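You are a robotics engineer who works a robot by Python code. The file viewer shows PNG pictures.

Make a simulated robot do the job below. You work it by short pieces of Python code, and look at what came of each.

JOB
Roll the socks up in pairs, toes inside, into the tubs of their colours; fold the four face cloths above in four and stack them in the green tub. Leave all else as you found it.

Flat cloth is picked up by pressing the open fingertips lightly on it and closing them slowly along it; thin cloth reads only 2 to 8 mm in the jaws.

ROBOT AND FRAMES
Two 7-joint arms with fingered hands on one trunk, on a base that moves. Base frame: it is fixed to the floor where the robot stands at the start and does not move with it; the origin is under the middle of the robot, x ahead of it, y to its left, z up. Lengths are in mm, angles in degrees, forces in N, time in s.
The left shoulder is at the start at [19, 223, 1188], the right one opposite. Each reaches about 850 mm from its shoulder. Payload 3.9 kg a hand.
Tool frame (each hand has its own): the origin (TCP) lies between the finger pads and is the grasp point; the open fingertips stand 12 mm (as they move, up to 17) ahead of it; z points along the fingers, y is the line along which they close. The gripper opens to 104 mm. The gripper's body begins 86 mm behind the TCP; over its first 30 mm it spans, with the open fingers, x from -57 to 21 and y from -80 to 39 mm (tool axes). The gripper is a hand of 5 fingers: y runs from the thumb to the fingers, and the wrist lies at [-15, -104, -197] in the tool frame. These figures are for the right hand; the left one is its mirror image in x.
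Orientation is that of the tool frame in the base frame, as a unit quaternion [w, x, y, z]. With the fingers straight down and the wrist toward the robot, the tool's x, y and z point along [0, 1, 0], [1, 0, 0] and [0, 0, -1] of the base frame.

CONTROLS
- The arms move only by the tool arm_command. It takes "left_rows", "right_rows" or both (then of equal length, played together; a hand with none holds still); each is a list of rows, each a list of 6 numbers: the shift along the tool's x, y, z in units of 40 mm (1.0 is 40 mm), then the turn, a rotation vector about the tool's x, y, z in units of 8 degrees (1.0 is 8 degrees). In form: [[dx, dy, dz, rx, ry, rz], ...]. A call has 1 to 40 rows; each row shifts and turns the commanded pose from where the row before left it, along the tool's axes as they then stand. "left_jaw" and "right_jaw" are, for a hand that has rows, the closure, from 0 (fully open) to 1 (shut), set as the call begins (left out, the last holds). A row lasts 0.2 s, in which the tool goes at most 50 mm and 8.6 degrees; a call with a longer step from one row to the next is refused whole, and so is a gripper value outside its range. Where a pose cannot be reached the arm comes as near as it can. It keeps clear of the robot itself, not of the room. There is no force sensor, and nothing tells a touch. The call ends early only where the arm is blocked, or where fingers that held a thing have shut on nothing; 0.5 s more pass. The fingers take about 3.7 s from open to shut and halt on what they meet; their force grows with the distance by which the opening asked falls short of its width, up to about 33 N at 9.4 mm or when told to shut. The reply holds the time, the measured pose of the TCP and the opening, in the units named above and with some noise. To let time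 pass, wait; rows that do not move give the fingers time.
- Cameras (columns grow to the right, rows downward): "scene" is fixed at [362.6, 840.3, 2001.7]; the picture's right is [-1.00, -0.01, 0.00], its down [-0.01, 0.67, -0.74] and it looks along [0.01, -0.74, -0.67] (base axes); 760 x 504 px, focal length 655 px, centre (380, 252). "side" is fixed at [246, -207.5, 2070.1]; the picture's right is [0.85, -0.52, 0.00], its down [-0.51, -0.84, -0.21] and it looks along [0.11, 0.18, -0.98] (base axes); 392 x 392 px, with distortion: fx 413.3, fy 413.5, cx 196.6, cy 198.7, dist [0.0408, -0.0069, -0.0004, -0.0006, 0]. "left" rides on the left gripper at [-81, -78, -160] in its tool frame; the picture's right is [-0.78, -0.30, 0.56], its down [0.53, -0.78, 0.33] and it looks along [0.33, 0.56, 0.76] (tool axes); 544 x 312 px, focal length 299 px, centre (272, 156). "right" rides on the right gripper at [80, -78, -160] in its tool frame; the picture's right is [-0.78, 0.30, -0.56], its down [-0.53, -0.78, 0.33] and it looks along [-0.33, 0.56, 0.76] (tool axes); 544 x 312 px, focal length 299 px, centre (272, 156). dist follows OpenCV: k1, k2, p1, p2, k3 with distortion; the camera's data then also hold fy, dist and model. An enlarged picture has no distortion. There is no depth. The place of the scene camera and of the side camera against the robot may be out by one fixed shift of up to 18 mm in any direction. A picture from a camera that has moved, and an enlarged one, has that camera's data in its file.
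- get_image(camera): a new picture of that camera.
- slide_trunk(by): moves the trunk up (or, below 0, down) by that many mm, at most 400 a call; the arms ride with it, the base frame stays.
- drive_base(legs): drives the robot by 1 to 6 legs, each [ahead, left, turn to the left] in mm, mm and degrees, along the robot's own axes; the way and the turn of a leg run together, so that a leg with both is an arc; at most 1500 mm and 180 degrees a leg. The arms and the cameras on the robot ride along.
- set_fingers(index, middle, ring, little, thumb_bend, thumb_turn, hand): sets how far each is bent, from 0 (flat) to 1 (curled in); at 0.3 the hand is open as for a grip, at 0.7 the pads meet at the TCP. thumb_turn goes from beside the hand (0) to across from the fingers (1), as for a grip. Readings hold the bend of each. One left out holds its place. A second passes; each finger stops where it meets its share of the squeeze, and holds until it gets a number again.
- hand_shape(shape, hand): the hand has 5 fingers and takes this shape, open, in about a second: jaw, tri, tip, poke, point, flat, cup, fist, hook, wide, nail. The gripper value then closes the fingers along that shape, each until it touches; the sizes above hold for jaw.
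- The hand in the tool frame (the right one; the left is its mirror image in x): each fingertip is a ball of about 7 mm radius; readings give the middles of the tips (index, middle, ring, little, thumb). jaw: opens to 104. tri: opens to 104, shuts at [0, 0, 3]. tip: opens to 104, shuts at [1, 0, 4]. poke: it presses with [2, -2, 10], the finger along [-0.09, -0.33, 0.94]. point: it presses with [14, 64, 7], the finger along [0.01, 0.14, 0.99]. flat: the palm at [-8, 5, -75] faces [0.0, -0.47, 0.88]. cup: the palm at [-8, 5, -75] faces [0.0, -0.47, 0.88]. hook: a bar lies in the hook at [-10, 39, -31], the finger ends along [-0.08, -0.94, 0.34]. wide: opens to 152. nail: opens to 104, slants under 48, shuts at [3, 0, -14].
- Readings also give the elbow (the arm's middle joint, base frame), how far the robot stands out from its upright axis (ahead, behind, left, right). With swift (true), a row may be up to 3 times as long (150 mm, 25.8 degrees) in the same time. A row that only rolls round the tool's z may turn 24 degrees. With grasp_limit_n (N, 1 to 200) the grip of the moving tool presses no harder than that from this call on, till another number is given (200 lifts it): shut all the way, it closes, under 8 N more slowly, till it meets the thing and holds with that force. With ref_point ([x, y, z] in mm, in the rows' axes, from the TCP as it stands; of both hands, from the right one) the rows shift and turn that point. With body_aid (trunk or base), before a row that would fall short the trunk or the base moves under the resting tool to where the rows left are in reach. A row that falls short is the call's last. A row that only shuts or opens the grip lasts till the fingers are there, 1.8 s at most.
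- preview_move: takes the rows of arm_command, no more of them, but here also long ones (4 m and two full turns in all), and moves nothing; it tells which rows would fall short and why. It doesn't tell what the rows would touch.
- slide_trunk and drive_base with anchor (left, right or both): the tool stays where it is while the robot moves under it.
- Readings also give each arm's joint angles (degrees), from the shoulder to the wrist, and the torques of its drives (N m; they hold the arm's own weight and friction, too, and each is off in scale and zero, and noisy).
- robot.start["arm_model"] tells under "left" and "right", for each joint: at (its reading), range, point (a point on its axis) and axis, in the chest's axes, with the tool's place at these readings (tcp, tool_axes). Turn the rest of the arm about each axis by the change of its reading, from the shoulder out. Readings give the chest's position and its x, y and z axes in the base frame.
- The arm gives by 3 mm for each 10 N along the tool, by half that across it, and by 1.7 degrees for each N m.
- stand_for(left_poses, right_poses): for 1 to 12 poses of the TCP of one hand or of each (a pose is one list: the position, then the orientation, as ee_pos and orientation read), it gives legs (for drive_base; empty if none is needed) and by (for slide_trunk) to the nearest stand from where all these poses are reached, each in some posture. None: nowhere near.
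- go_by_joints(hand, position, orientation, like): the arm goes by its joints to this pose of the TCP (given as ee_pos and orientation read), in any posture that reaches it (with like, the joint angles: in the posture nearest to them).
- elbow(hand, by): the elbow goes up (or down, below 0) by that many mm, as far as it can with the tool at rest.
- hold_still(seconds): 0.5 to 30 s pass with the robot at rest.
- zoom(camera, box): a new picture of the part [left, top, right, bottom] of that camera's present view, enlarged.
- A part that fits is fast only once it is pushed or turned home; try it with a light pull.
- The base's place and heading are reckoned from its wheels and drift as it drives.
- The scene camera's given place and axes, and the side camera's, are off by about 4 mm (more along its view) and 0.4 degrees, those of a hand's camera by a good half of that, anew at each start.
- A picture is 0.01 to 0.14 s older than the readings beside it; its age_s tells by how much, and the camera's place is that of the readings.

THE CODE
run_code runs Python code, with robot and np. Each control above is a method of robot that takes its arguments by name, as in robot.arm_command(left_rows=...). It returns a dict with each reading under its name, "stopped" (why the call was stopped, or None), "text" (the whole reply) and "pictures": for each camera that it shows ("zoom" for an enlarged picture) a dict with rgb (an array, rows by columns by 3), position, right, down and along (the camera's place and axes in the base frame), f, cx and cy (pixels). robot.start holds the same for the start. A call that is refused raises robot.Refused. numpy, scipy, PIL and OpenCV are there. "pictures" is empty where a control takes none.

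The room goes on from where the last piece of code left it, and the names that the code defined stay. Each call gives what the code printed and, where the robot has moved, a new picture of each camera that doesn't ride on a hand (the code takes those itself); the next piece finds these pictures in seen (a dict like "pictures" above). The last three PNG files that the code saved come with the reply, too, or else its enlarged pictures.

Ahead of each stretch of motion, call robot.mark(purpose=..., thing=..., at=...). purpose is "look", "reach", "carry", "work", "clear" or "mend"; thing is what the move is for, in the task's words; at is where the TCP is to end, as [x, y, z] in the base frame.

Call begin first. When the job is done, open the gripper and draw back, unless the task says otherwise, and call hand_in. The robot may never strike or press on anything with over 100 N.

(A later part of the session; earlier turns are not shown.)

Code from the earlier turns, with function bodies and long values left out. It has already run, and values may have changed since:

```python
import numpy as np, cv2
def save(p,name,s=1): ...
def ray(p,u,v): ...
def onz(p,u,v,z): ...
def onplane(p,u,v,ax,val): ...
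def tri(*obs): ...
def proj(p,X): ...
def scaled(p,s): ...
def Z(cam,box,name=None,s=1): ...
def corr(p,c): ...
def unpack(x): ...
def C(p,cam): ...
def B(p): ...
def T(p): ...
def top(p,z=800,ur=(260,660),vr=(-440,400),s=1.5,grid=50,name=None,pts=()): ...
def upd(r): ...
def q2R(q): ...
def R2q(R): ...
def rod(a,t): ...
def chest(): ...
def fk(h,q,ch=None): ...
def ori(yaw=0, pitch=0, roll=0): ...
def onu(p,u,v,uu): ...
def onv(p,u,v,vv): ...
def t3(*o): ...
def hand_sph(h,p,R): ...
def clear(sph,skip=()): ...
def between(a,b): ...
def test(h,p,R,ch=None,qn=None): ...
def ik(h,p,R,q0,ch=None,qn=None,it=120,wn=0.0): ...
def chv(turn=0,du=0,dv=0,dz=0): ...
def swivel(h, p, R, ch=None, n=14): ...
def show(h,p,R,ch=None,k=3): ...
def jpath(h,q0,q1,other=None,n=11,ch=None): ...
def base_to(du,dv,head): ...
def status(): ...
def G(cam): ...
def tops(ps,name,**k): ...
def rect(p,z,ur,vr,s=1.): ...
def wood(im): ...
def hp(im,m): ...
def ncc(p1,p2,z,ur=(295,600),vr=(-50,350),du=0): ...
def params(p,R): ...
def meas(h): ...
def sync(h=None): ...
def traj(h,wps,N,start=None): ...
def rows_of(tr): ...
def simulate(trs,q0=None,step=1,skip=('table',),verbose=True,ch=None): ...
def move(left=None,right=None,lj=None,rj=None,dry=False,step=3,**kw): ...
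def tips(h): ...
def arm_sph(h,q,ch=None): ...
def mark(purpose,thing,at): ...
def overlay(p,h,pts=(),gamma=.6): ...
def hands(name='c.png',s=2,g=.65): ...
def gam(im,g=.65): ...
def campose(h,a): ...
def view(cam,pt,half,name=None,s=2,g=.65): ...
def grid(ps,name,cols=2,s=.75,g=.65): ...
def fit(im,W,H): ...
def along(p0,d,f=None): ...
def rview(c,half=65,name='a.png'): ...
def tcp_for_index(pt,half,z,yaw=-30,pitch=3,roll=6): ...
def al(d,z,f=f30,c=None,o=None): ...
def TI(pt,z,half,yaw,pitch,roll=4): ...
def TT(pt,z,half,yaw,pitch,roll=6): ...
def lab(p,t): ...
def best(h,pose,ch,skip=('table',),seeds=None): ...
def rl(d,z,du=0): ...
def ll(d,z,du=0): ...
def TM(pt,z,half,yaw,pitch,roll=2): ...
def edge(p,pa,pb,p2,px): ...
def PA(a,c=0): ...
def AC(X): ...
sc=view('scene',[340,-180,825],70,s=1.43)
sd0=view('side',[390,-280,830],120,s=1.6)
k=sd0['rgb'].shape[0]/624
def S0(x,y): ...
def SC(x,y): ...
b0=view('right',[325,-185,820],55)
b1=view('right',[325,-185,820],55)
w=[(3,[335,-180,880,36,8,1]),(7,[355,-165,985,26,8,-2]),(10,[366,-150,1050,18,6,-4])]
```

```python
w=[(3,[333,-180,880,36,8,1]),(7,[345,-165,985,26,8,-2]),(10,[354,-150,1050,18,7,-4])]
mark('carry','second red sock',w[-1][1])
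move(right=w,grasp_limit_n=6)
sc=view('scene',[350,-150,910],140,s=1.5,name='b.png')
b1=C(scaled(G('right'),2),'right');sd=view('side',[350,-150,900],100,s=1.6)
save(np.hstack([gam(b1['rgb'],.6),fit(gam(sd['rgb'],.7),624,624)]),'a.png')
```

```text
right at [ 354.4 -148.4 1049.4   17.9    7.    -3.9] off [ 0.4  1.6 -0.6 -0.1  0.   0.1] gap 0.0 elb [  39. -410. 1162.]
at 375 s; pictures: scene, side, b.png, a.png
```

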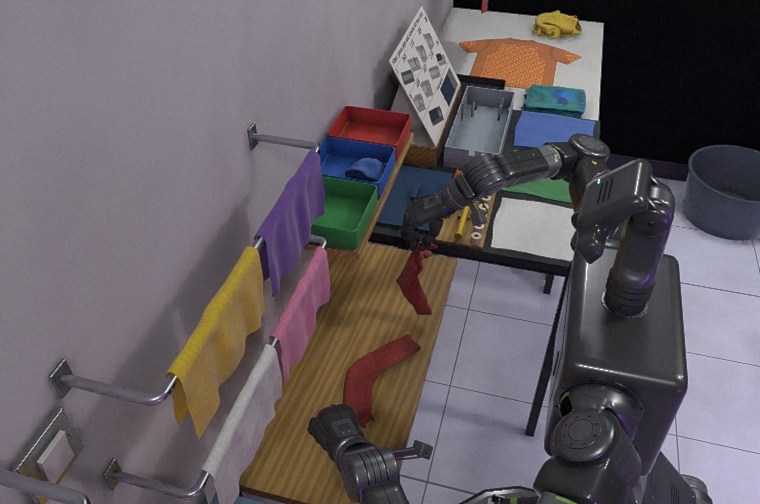

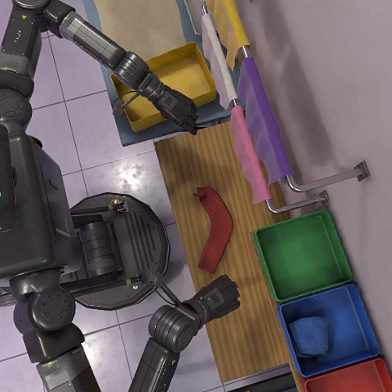

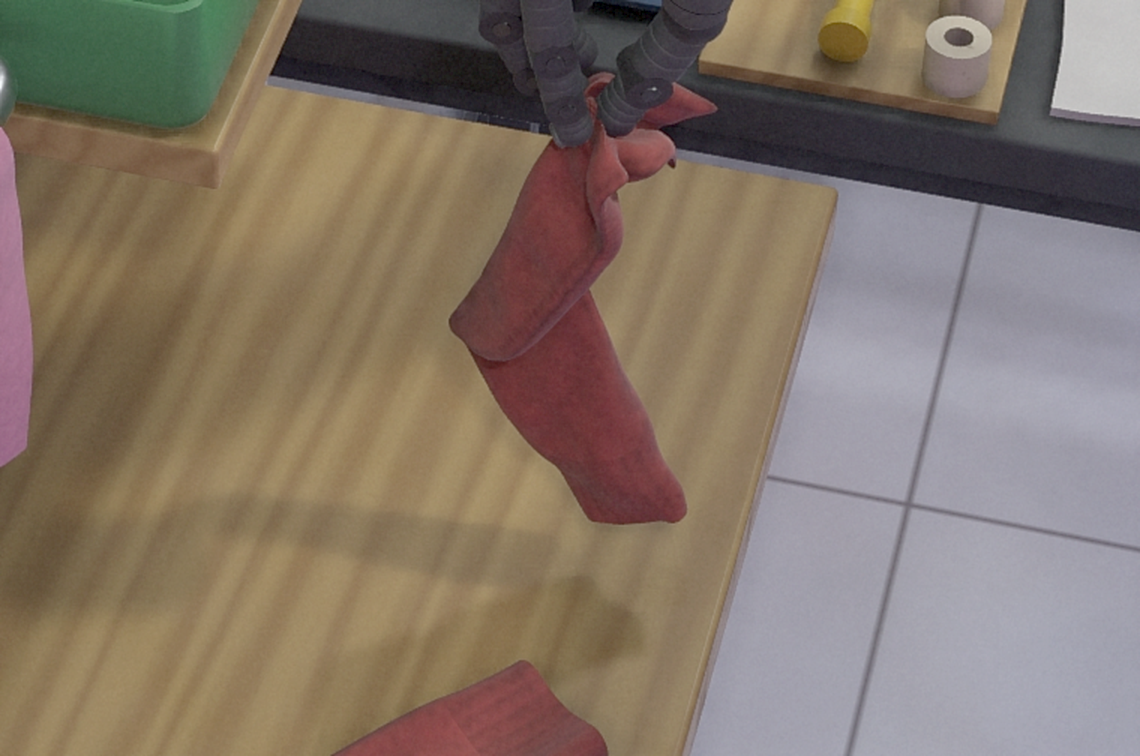

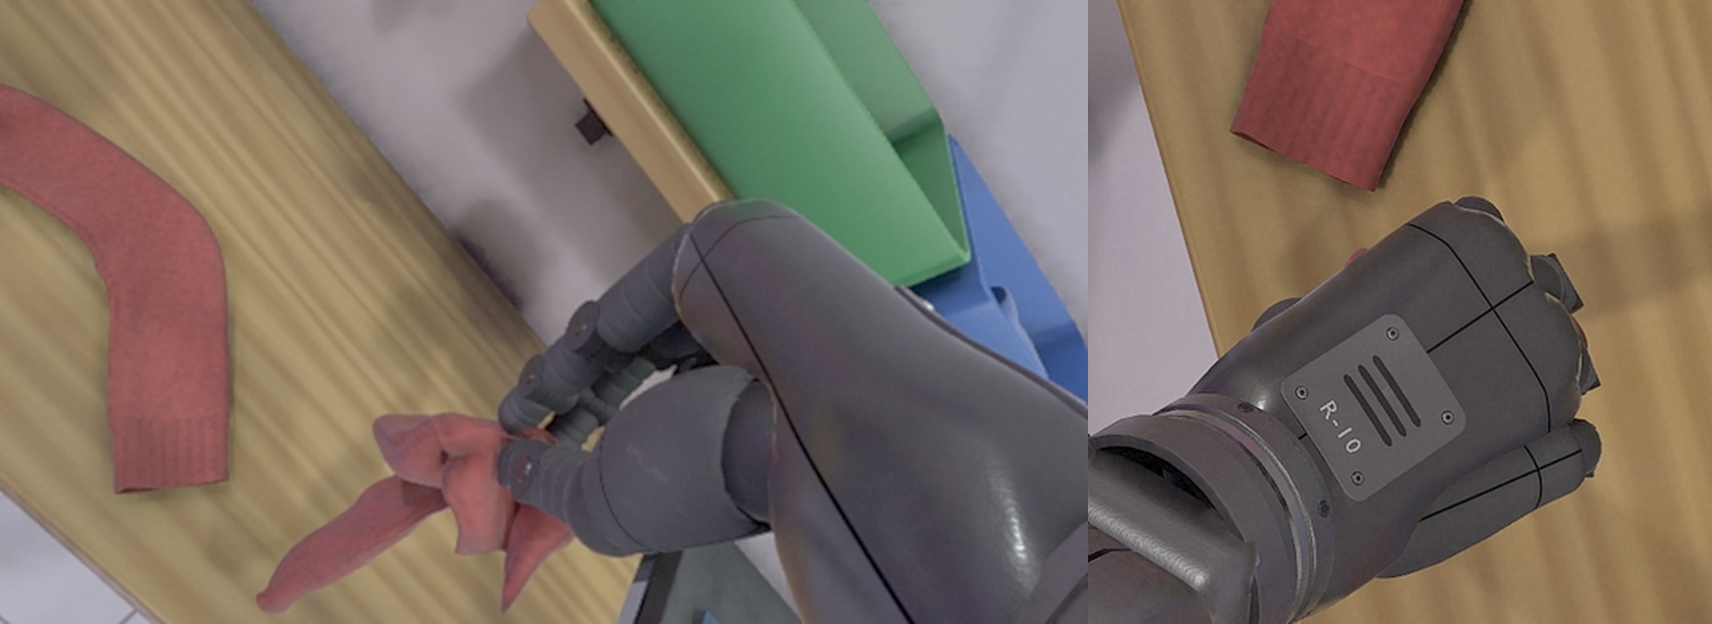

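```python
print('cuff R',t3((sc,686,512),(b1,263,607)))
for n,pa in [('cuffL',(592,520)),('far',(450,322)),('apex',(590,290)),('Z',(500,360))]:
    print(n,[(z,T(onz(sc,*pa,z)).round().tolist(),proj(b1,onz(sc,*pa,z)).round().tolist()) for z in (830,850,880,910,940,970)])
print('A cuff corners by hand cam',T(onz(b1,115,492,804)).round(),T(onz(b1,229,483,804)).round(),'by scene',T(onz(sc,527,662,804)).round())
print('A apex',T(onz(b1,103,270,804)).round(),'heel',T(onz(b1,210,220,804)).round())
```

```text
cuff R (array([ 311., -164.,  839.]), [4.5, 4.5])
cuffL [(830, [341.0, -157.0, 830.0], [285.0, 557.0]), (850, [338.0, -139.0, 850.0], [268.0, 534.0]), (880, [332.0, -112.0, 880.0], [239.0, 494.0]), (910, [327.0, -85.0, 910.0], [204.0, 445.0]), (940, [322.0, -58.0, 940.0], [160.0, 383.0]), (970, [316.0, -30.0, 970.0], [103.0, 304.0])]
far [(830, [421.0, -247.0, 830.0], [468.0, 550.0]), (850, [416.0, -228.0, 850.0], [461.0, 532.0]), (880, [409.0, -198.0, 880.0], [450.0, 499.0]), (910, [401.0, -169.0, 910.0], [436.0, 461.0]), (940, [394.0, -139.0, 940.0], [418.0, 415.0]), (970, [387.0, -110.0, 970.0], [397.0, 358.0])]
apex [(830, [371.0, -280.0, 830.0], [461.0, 653.0]), (850, [367.0, -260.0, 850.0], [453.0, 636.0]), (880, [361.0, -230.0, 880.0], [439.0, 608.0]), (910, [355.0, -199.0, 910.0], [423.0, 574.0]), (940, [349.0, -169.0, 940.0], [403.0, 532.0]), (970, [342.0, -139.0, 970.0], [379.0, 479.0])]
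Z [(830, [397.0, -232.0, 830.0], [432.0, 565.0]), (850, [392.0, -212.0, 850.0], [423.0, 546.0]), (880, [385.0, -183.0, 880.0], [408.0, 513.0]), (910, [378.0, -154.0, 910.0], [391.0, 473.0]), (940, [372.0, -125.0, 940.0], [369.0, 425.0]), (970, [365.0, -96.0, 970.0], [342.0, 364.0])]
A cuff corners by hand cam [316. -72. 804.] [ 357. -108.  804.] by scene [ 353. -103.  804.]
A apex [391.  33. 804.] heel [464.  31. 804.]
at 375 s; pictures: none, as the robot has not moved
```

```python
LE=[(2,[358,-125,1045,20,7,-4]),(5,[366,-80,1012,18,10,-3]),(8,[388,-24,972,10,15,0]),(11,[405,28,932,-4,18,2]),(14,[408,66,898,-18,18,2])]
trs=move(right=LE,dry=True,step=2)
```

```text
max step 25.0 5.7
 0 r [ 50  83 -35 136  69 -68  35] e0 [(32, 'shelf', 'lit'), (36, 'tubs', 'lit')] | (386, 'fm', 'fm')
 2 r [ 51  76 -36 137  66 -73  36] e0 [(26, 'shelf', 'lit'), (31, 'tubs', 'lit')] | (359, 'fm', 'fm')
 4 r [ 50  70 -39 139  56 -75  42] e0 [(23, 'shelf', 'lit'), (31, 'tubs', 'lit')] | (329, 'fm', 'fm')
 6 r [ 47  62 -44 140  43 -78  50] e0 [(24, 'shelf', 'lit'), (41, 'tubs', 'lit')] | (295, 'fm', 'fm')
 8 r [ 44  52 -50 139  26 -83  58] e0 [(39, 'shelf', 'lit'), (48, 'bracket', 'lit')] | (259, 'fm', 'kn')
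10 r [ 42  40 -56 135   9 -91  65] e0 [(50, 'lowcloth', 'fm'), (57, 'shelf', 'kn')] | (200, 'kn', 'cam')
12 r [  41   28  -62  128   -4 -102   72] e0 [(61, 'lowcloth', 'fm'), (90, 'shelf', 'kn')] | (137, 'kn', 'cam')
14 r [  40   20  -66  121  -11 -108   77] e0 [(76, 'lowcloth', 'fm'), (118, 'shelf', 'kn')] | (94, 'kn', 'cam')
every row is in reach
right fingertips at the last pose, as now bent (base frame): [[418.0, -40.0, 895.0], [409.0, -55.0, 894.0], [397.0, -66.0, 896.0], [386.0, -77.0, 908.0], [404.0, -38.0, 890.0]]
at 378 s; pictures: scene, side
```

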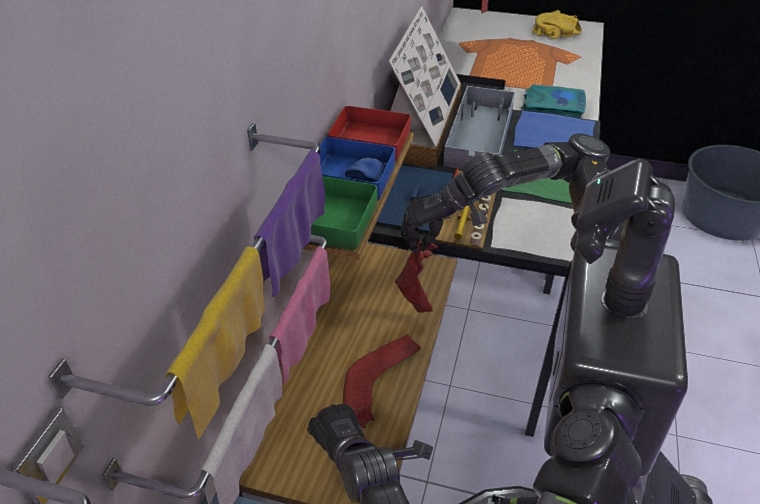

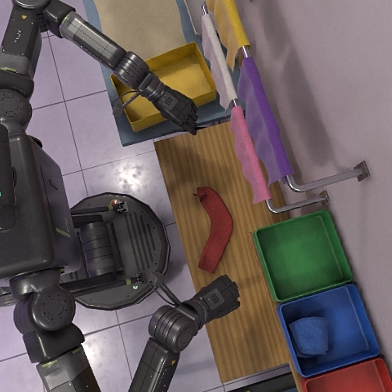

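```python
LE1=[(3,[360,-112,1040,20,7,-4]),(6,[368,-76,1008,18,10,-3]),(9,[386,-30,972,10,15,0])]
mark('carry','second red sock onto the first',[400,128,826])
move(right=LE1,grasp_limit_n=6)
sc=view('scene',[370,-40,870],130,s=1.5,name='b.png')
b1=C(scaled(G('right'),2),'right');sd=view('side',[370,-40,830],120,s=1.6)
save(np.hstack([gam(b1['rgb'],.6),fit(gam(sd['rgb'],.7),624,624)]),'a.png')
```

```text
right at [ 3.862e+02 -2.990e+01  9.720e+02  1.020e+01  1.510e+01 -3.000e-01] off [ 0.2  0.1  0.   0.2  0.1 -0.3] gap 0.0 elb [ 137. -343. 1046.]
at 380 s; pictures: scene, side, b.png, a.png
```

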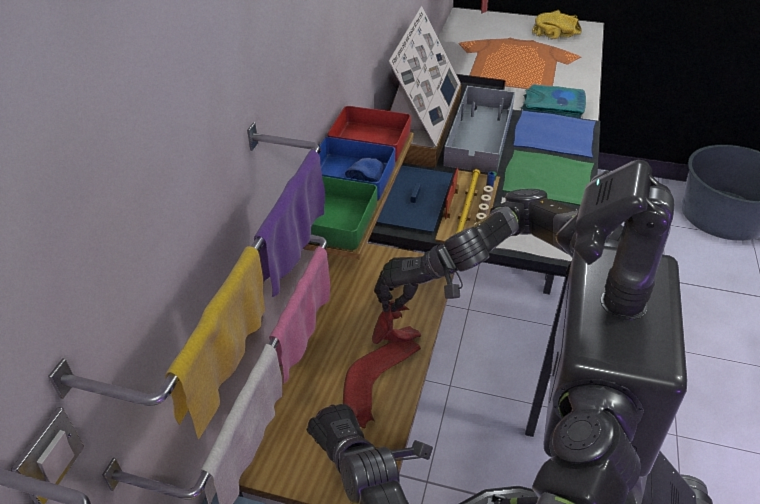

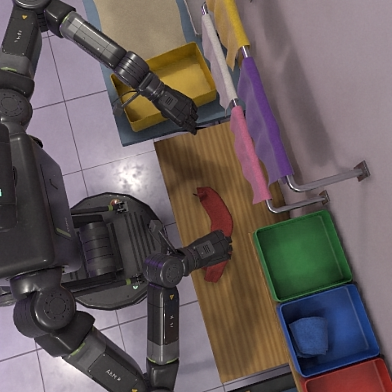

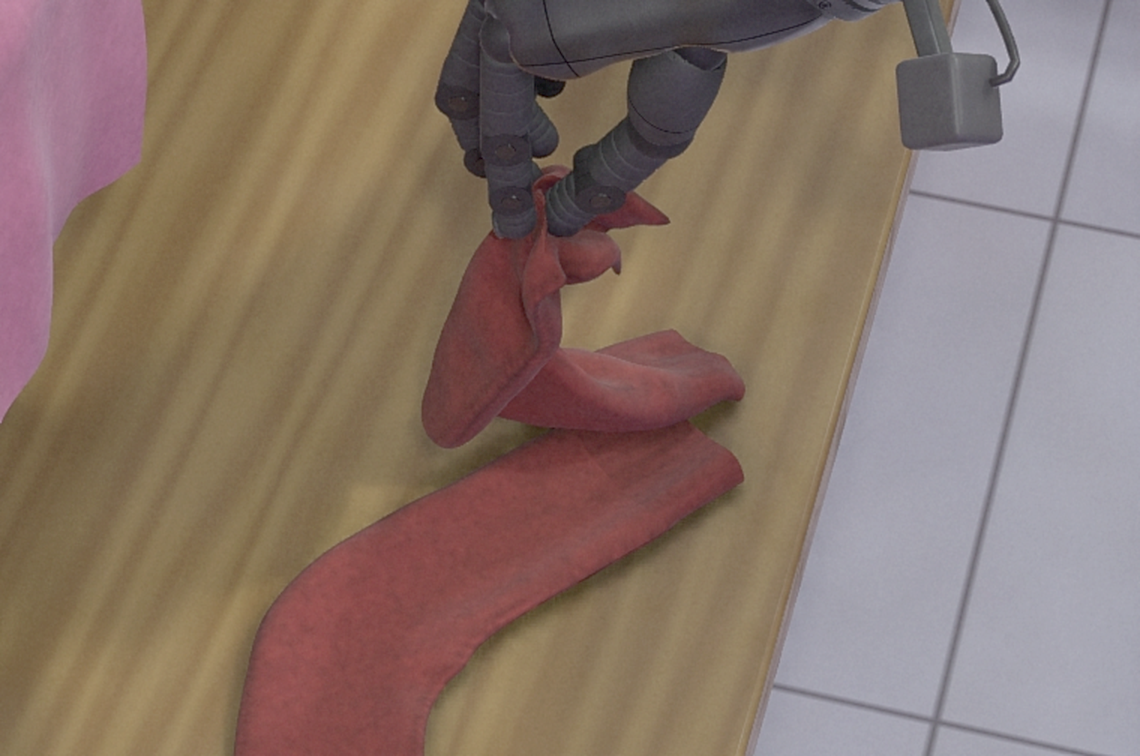

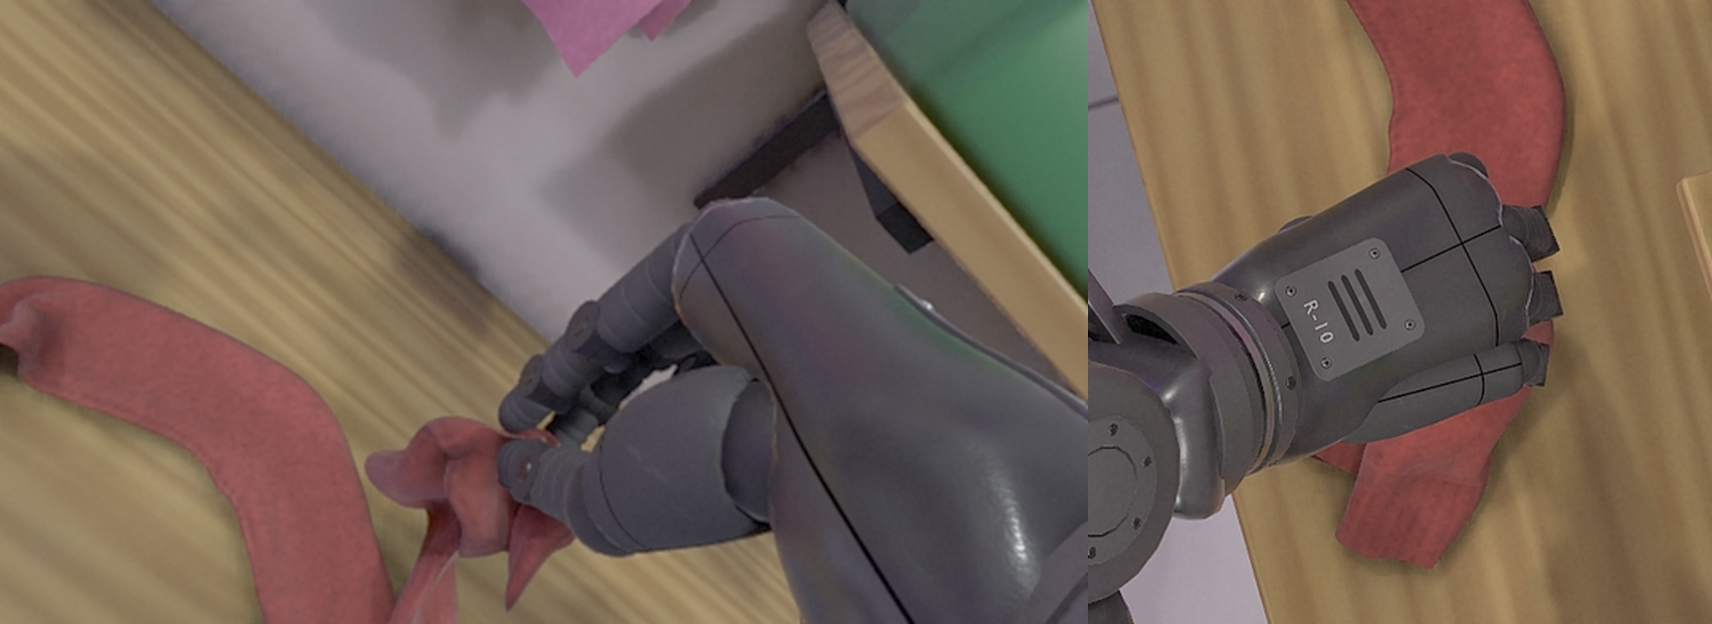

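```python
k=sd['rgb'].shape[0]/624
def SD(x,y,z): return T(onz(sd,(x-1088)*k,y*k,z)).round()
print(SD(1338,540,808),SD(1437,568,806),'A',SD(1313,457,806),'outer edge',SD(1490,460,808),SD(1525,385,812))
print(T(onz(sc,743,398,806)).round(),T(onz(sc,672,331,806)).round(),'A',T(onz(sc,743,480,806)).round())
```

```text
[ 323. -114.  808.] [ 357. -134.  806.] A [323. -81. 806.] outer edge [ 389. -101.  808.] [410. -77. 812.]
[ 322. -103.  806.] [ 355. -127.  806.] A [313. -66. 806.]
at 380 s; pictures: none, as the robot has not moved
```

```python
LE2=[(3,[398,15,972,2,16,1]),(6,[406,52,962,-8,17,2]),(9,[410,72,925,-17,18,2]),(12,[407,90,885,-23,18,2])]
trs=move(right=LE2,dry=True,step=3)
move(right=LE2,grasp_limit_n=6)
sd=view('side',[400,10,820],170,s=2)
im=top(sd,z=807,ur=(280,520),vr=(-200,180),s=3,grid=40,name='b.png')
sc=view('scene',[390,20,840],130,s=1.5,name='a.png')
```

```text
max step 19.3 3.4
 0 r [ 45  54 -51 139  27 -81  59] e0 [(40, 'shelf', 'lit'), (48, 'bracket', 'lit')] | (265, 'fm', 'kn')
 3 r [ 48  39 -56 136  17 -96  65] e0 [(41, 'shelf', 'lit'), (47, 'lowcloth', 'fm')] | (206, 'kn', 'cam')
 6 r [  50   27  -62  130    5 -107   72] e0 [(40, 'lowcloth', 'fm'), (64, 'shelf', 'kn')] | (146, 'kn', 'cam')
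 9 r [  47   20  -68  122   -5 -112   79] e0 [(54, 'lowcloth', 'fm'), (101, 'shelf', 'kn')] | (94, 'kn', 'cam')
12 r [  44   15  -72  115  -11 -113   85] e0 [(86, 'lowcloth', 'kn'), (144, 'shelf', 'kn')] | (63, 'kn', 'cam')
every row is in reach
right fingertips at the last pose, as now bent (base frame): [[424.0, -17.0, 882.0], [413.0, -31.0, 881.0], [400.0, -41.0, 884.0], [389.0, -51.0, 895.0], [409.0, -14.0, 877.0]]
right at [407.1  91.4 884.1 -23.1  18.    1.9] off [ 0.1  1.4 -0.9 -0.1  0.  -0.1] gap 0.0 elb [ 209. -155.  956.]
at 383 s; pictures: scene, side, b.png, a.png
```

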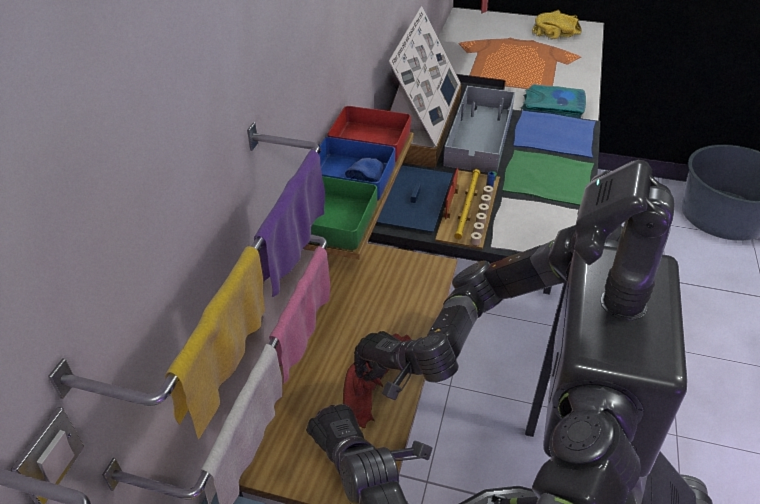

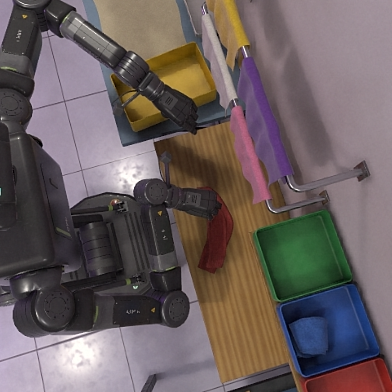

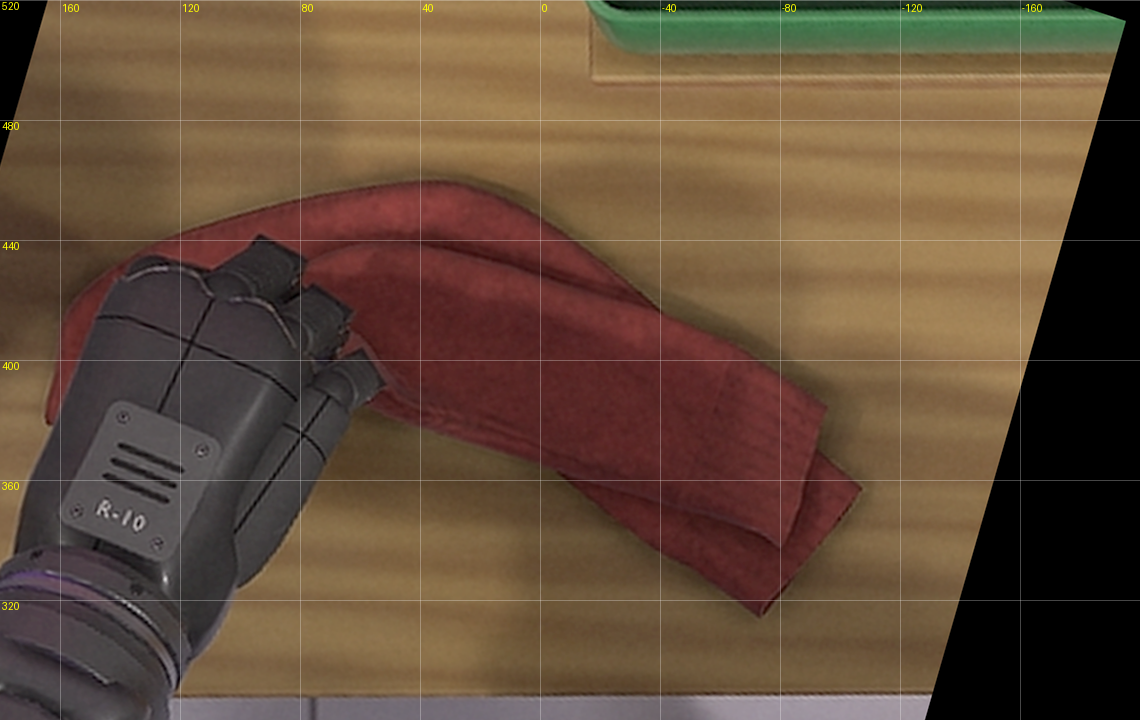

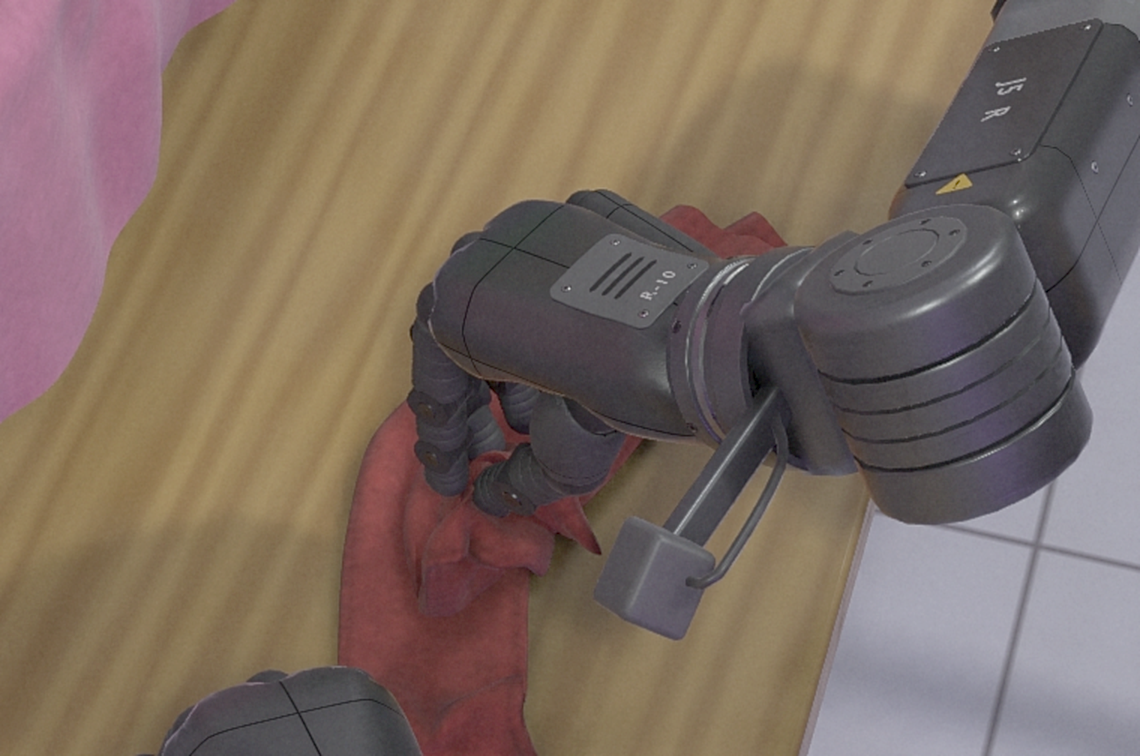

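```python
LE3=[(3,[446,86,880,-24,20,2]),(5,[446,100,858,-27,19,2])]
trs=move(right=LE3,dry=True,step=3)
move(right=LE3,grasp_limit_n=6)
sd=view('side',[400,10,820],170,s=2)
im=top(sd,z=807,ur=(280,520),vr=(-200,180),s=3,grid=40,name='b.png')
a1,b1=rview([430,100,830],70)
```

```text
max step 19.0 1.7
 0 r [  44   16  -72  115  -11 -113   85] e0 [(86, 'lowcloth', 'kn'), (144, 'shelf', 'kn')] | (63, 'kn', 'cam')
 3 r [  46   15  -71  108  -11 -107   86] e0 [(63, 'lowcloth', 'kn'), (136, 'shelf', 'kn')] | (45, 'fm', 'cam')
 5 r [  45   12  -72  103  -12 -108   88] e0 [(80, 'lowcloth', 'kn'), (142, 'wall', 'fm')] | (29, 'fm', 'cam')
every row is in reach
right fingertips at the last pose, as now bent (base frame): [[464.0, -18.0, 855.0], [453.0, -31.0, 854.0], [439.0, -40.0, 856.0], [426.0, -50.0, 868.0], [449.0, -15.0, 850.0]]
right at [445.5 101.6 857.2 -26.9  19.1   1.6] off [-0.5  1.6 -0.8  0.1  0.1 -0.4] gap 0.0 elb [ 211. -132.  953.]
at 385 s; pictures: scene, side, b.png, a.png
```

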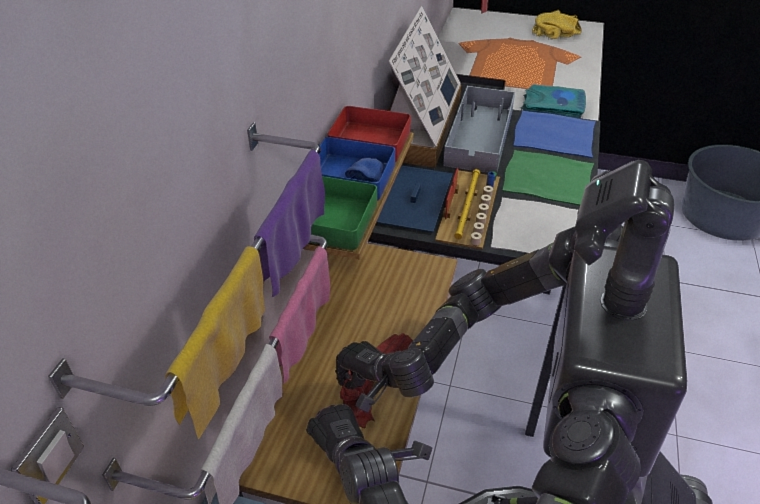

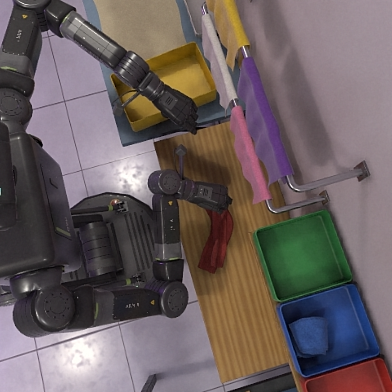

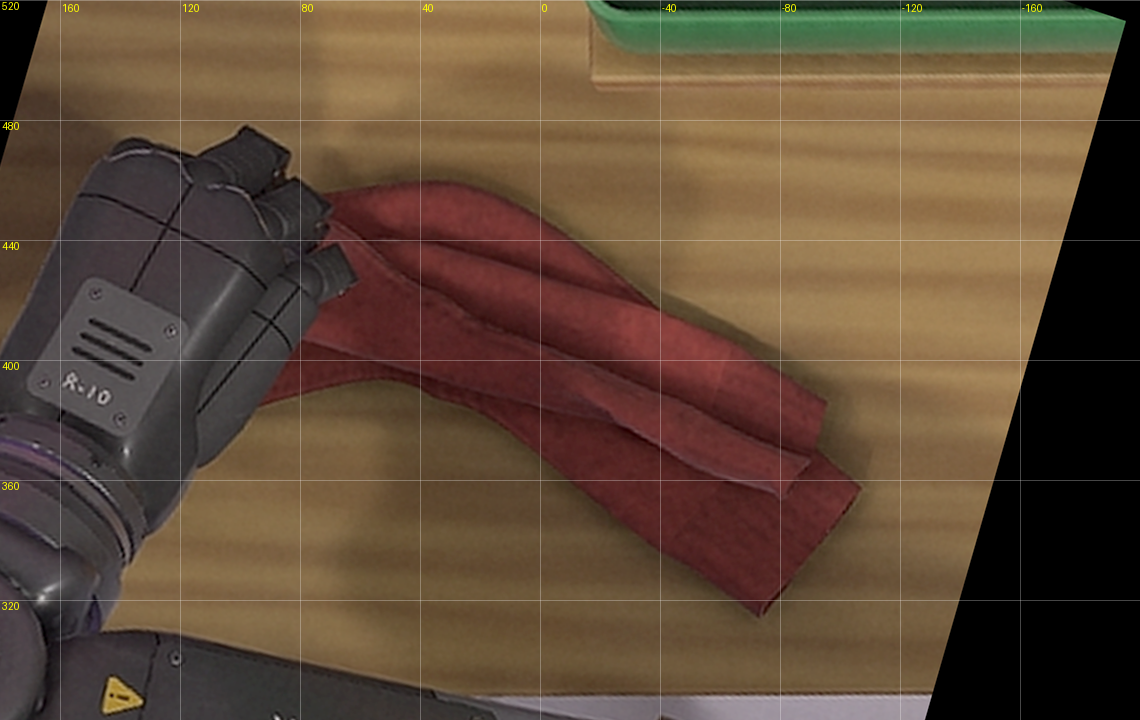

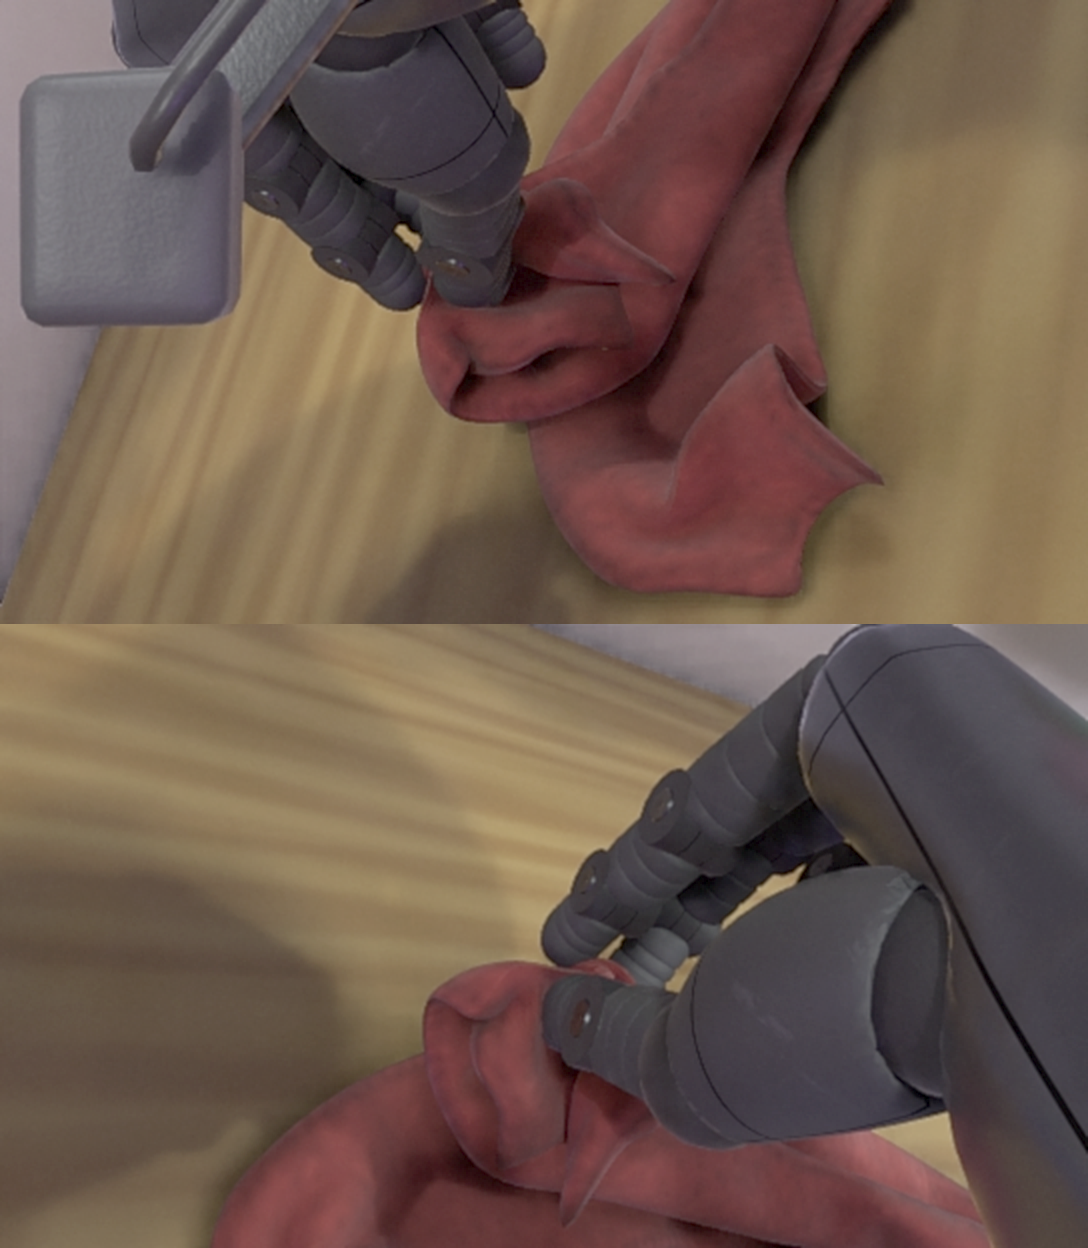

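```python
LE4=[(3,[408,98,878,-26,19,2]),(6,[386,114,856,-29,18,2]),(8,[390,126,838,-31,18,2])]
trs=move(right=LE4,dry=True,step=3)
mark('mend','second red sock',LE4[-1][1])
move(right=LE4,grasp_limit_n=6)
sd=view('side',[400,10,820],170,s=2)
im=top(sd,z=807,ur=(280,520),vr=(-200,180),s=3,grid=40,name='b.png')
a1,b1=rview([410,115,820],75)
```

```text
max step 18.9 1.3
 0 r [  44   12  -71  103  -13 -108   88] e0 [(80, 'lowcloth', 'kn'), (142, 'wall', 'fm')] | (29, 'fm', 'cam')
 3 r [  38   11  -67  112  -20 -113   81] e0 [(90, 'lowcloth', 'kn'), (155, 'shelf', 'kn')] | (51, 'kn', 'cam')
 6 r [  31    6  -65  109  -29 -113   79] e0 [(119, 'lowcloth', 'kn'), (146, 'tray', 'cam')] | (54, 'kn', 'cam')
 8 r [  30    3  -66  104  -30 -112   82] e0 [(124, 'tray', 'cam'), (129, 'lowcloth', 'kn')] | (51, 'kn', 'cam')
every row is in reach
right fingertips at the last pose, as now bent (base frame): [[417.0, 21.0, 835.0], [405.0, 9.0, 834.0], [390.0, 1.0, 836.0], [377.0, -8.0, 848.0], [403.0, 26.0, 830.0]]
right at [389.9 127.4 836.8 -30.9  18.2   1.8] off [-0.1  1.4 -1.2  0.1  0.2 -0.2] gap 0.0 elb [168. -93. 914.]
at 387 s; pictures: scene, side, b.png, a.png
```

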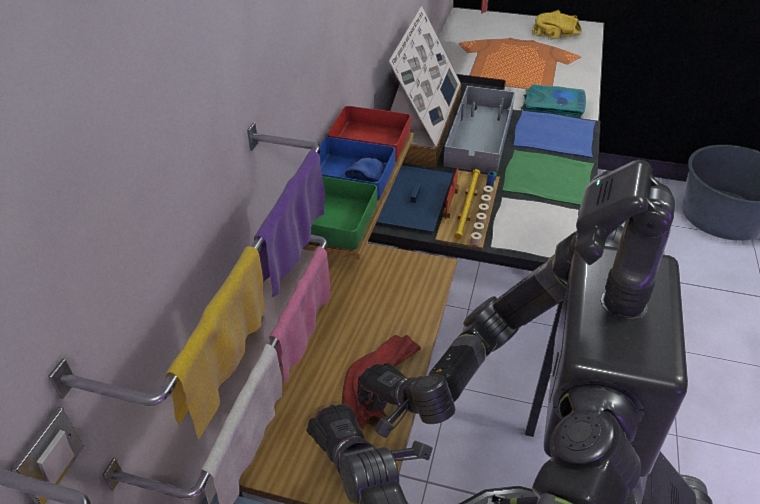

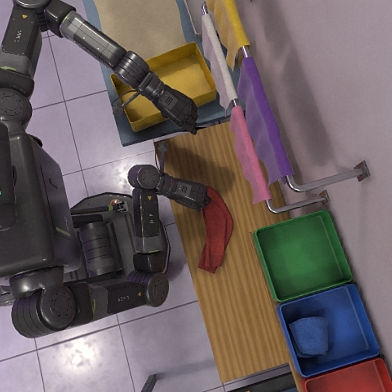

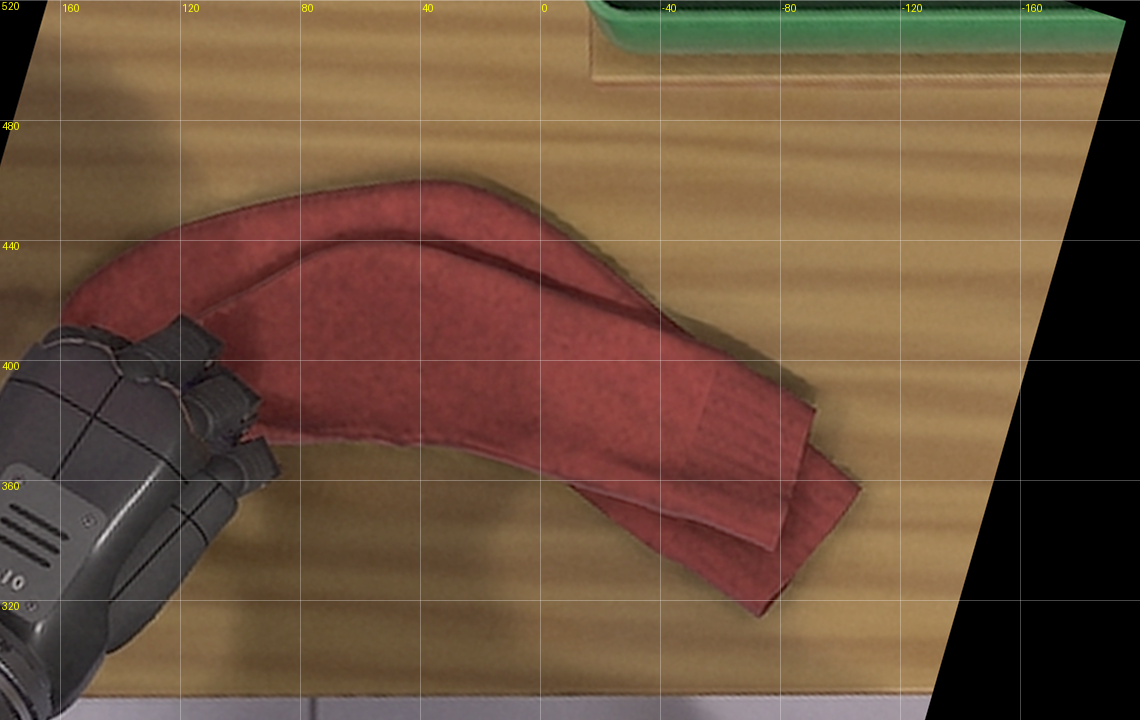

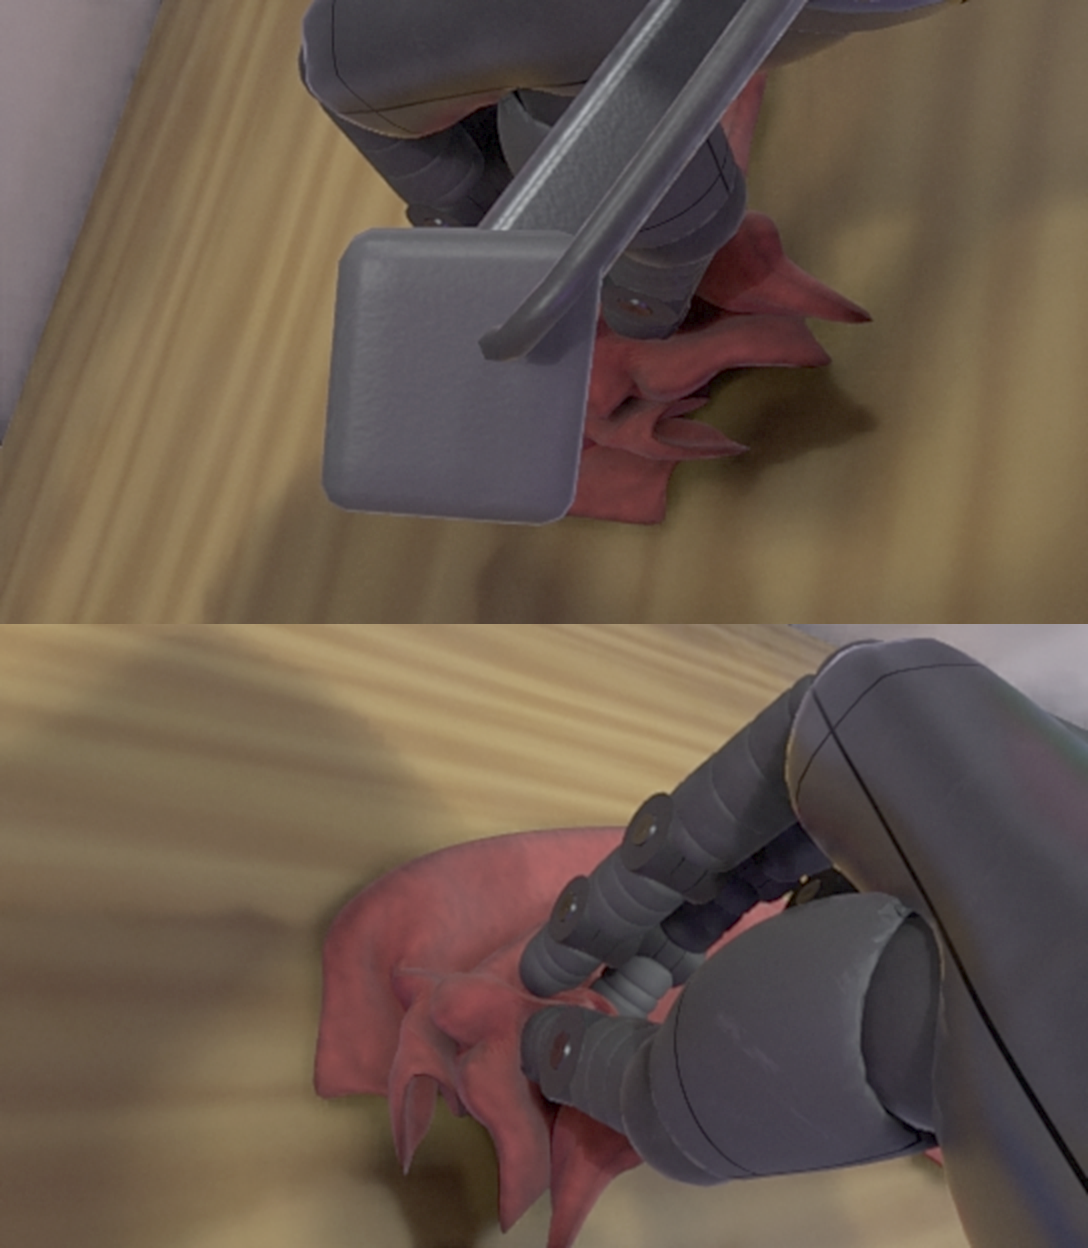

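```python
LE5=[(4,[419,136,824,-36,20,2])]
trs=move(right=LE5,dry=True,step=2)
```

```text
max step 11.6 1.9
 0 r [  33    4  -69  103  -27 -113   85] e0 [(124, 'tray', 'cam'), (129, 'lowcloth', 'kn')] | (51, 'kn', 'cam')
 2 r [  34    2  -68   98  -28 -112   87] e0 [(111, 'tray', 'cam'), (125, 'lowcloth', 'kn')] | (43, 'kn', 'cam')
 4 r [  35    0  -68   92  -29 -111   89] e0 [(98, 'tray', 'cam'), (123, 'lowcloth', 'kn')] | (41, 'thm', 'cam')
every row is in reach
right fingertips at the last pose, as now bent (base frame): [[448.0, 22.0, 821.0], [435.0, 12.0, 820.0], [419.0, 5.0, 823.0], [406.0, -3.0, 834.0], [434.0, 28.0, 816.0]]
at 387 s; pictures: scene, side
```

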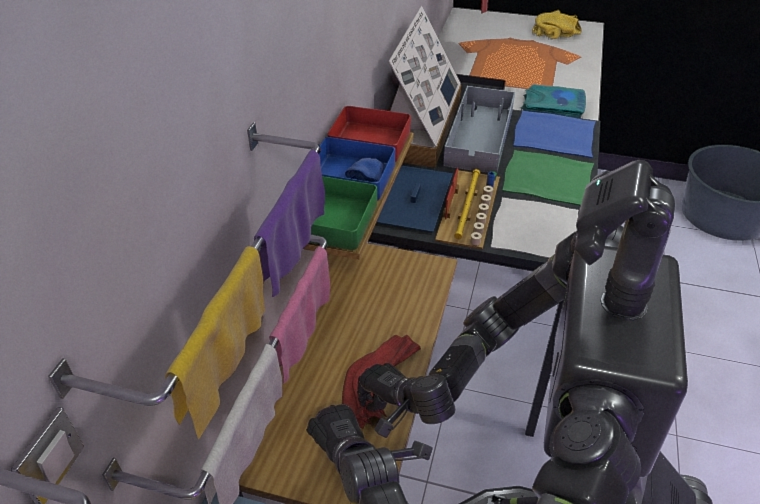

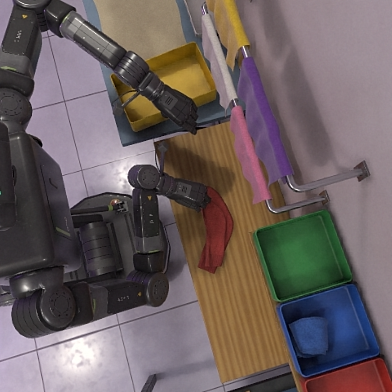

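```python
mark('carry','second red sock onto the first',LE5[-1][1])
move(right=LE5,grasp_limit_n=6)
w=[(2,[419,136,827,-36,20,2]),(5,[417,130,862,-28,18,2]),(11,[408,105,895,14,14,0]),(17,[400,95,895,60,12,-2]),(23,[398,105,885,98,10,-4])]
trs=move(right=w,dry=True,step=2)
```

```text
right at [418.5 137.6 824.3 -36.   20.1   2.1] off [-0.5  1.6  0.3 -0.   0.1  0.1] gap 0.0 elb [174. -67. 919.]
max step 14.8 8.3
 0 r [  35    0  -68   92  -28 -111   90] e0 [(98, 'tray', 'cam'), (123, 'lowcloth', 'kn')] | (41, 'thm', 'cam')
 2 r [  35    0  -68   92  -28 -112   89] e0 [(99, 'tray', 'cam'), (121, 'lowcloth', 'kn')] | (39, 'kn', 'cam')
 4 r [  37    2  -67   99  -25 -112   85] e0 [(102, 'lowcloth', 'kn'), (122, 'tray', 'cam')] | (24, 'kn', 'cam')
 6 r [  38    7  -66  107  -20 -109   79] e0 [(88, 'lowcloth', 'kn'), (152, 'tray', 'cam')] | (33, 'kn', 'cam')
 8 r [  39   14  -64  115  -11 -102   70] e0 [(80, 'lowcloth', 'kn'), (153, 'shelf', 'kn')] | (71, 'kn', 'cam')
10 r [ 40  23 -62 121   1 -90  61] e0 [(71, 'lowcloth', 'lit'), (135, 'shelf', 'palm')] | (118, 'kn', 'cam')
12 r [ 42  31 -61 123  14 -77  51] e0 [(67, 'lowcloth', 'lit'), (120, 'shelf', 'palm')] | (137, 'fm', 'kn')
14 r [ 45  38 -62 122  29 -63  36] e0 [(61, 'lowcloth', 'kn'), (106, 'shelf', 'flange')] | (141, 'fm', 'kn')
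16 r [ 51  42 -65 118  47 -51  17] e0 [(57, 'lowcloth', 'kn'), (82, 'shelf', 'flange')] | (139, 'fm', 'fm')
18 r [ 57  44 -70 112  69 -46  -7] e0 [(52, 'shelf', 'wrist'), (55, 'lowcloth', 'kn')] | (135, 'fm', 'fm')
20 r [ 60  41 -71 103  89 -49 -35] e0 [(16, 'shelf', 'wrist'), (27, 'tubs', 'wrist')] | (133, 'fm', 'fm')
22 r [ 61  37 -71  97  99 -56 -52] e0 [(-7, 'shelf', 'wrist'), (8, 'tubs', 'wrist')] | (127, 'fm', 'lit')
23 r [ 62  37 -71  96 100 -58 -54] e0 [(-10, 'shelf', 'wrist'), (6, 'tubs', 'wrist')] | (126, 'fm', 'lit')
every row is in reach
right fingertips at the last pose, as now bent (base frame): [[406.0, 2.0, 881.0], [423.0, -1.0, 882.0], [438.0, -6.0, 886.0], [452.0, -9.0, 899.0], [412.0, -13.0, 879.0]]
at 388 s; pictures: scene, side
```

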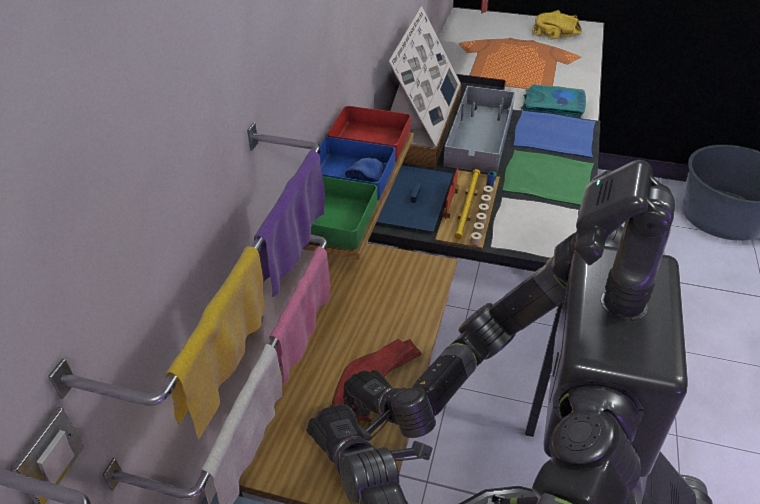

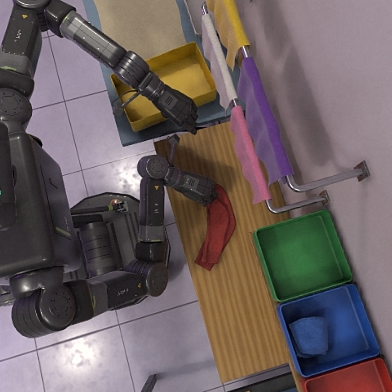

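```python
w=[(2,[419,136,827,-36,20,2]),(5,[414,126,860,-28,18,2]),(11,[402,102,888,14,14,0]),(17,[392,92,885,58,14,-4])]
mark('reach','red socks, toes',w[-1][1])
move(right=w,rj=1-40/104,grasp_limit_n=200)
a1,b1=rview([420,120,815],70)
sc=view('scene',[410,60,820],120,s=1.5)
top(sc,z=810,ur=(280,520),vr=(-160,220),s=3,grid=40,name='b.png')
```

```text
Traceback (most recent call last):
  File "code216", line 4, in <module>
    move(right=w,rj=1-40/104,grasp_limit_n=200)
    ~~~~^^^^^^^^^^^^^^^^^^^^^^^^^^^^^^^^^^^^^^^
  File "code23", line 51, in move
    r=upd(robot.arm_command(**args,**kw))
          ~~~~~~~~~~~~~~~~~^^^^^^^^^^^^^
Refused: row 13 steps farther than a row can; nothing moved
at 388 s; pictures: scene, side
```

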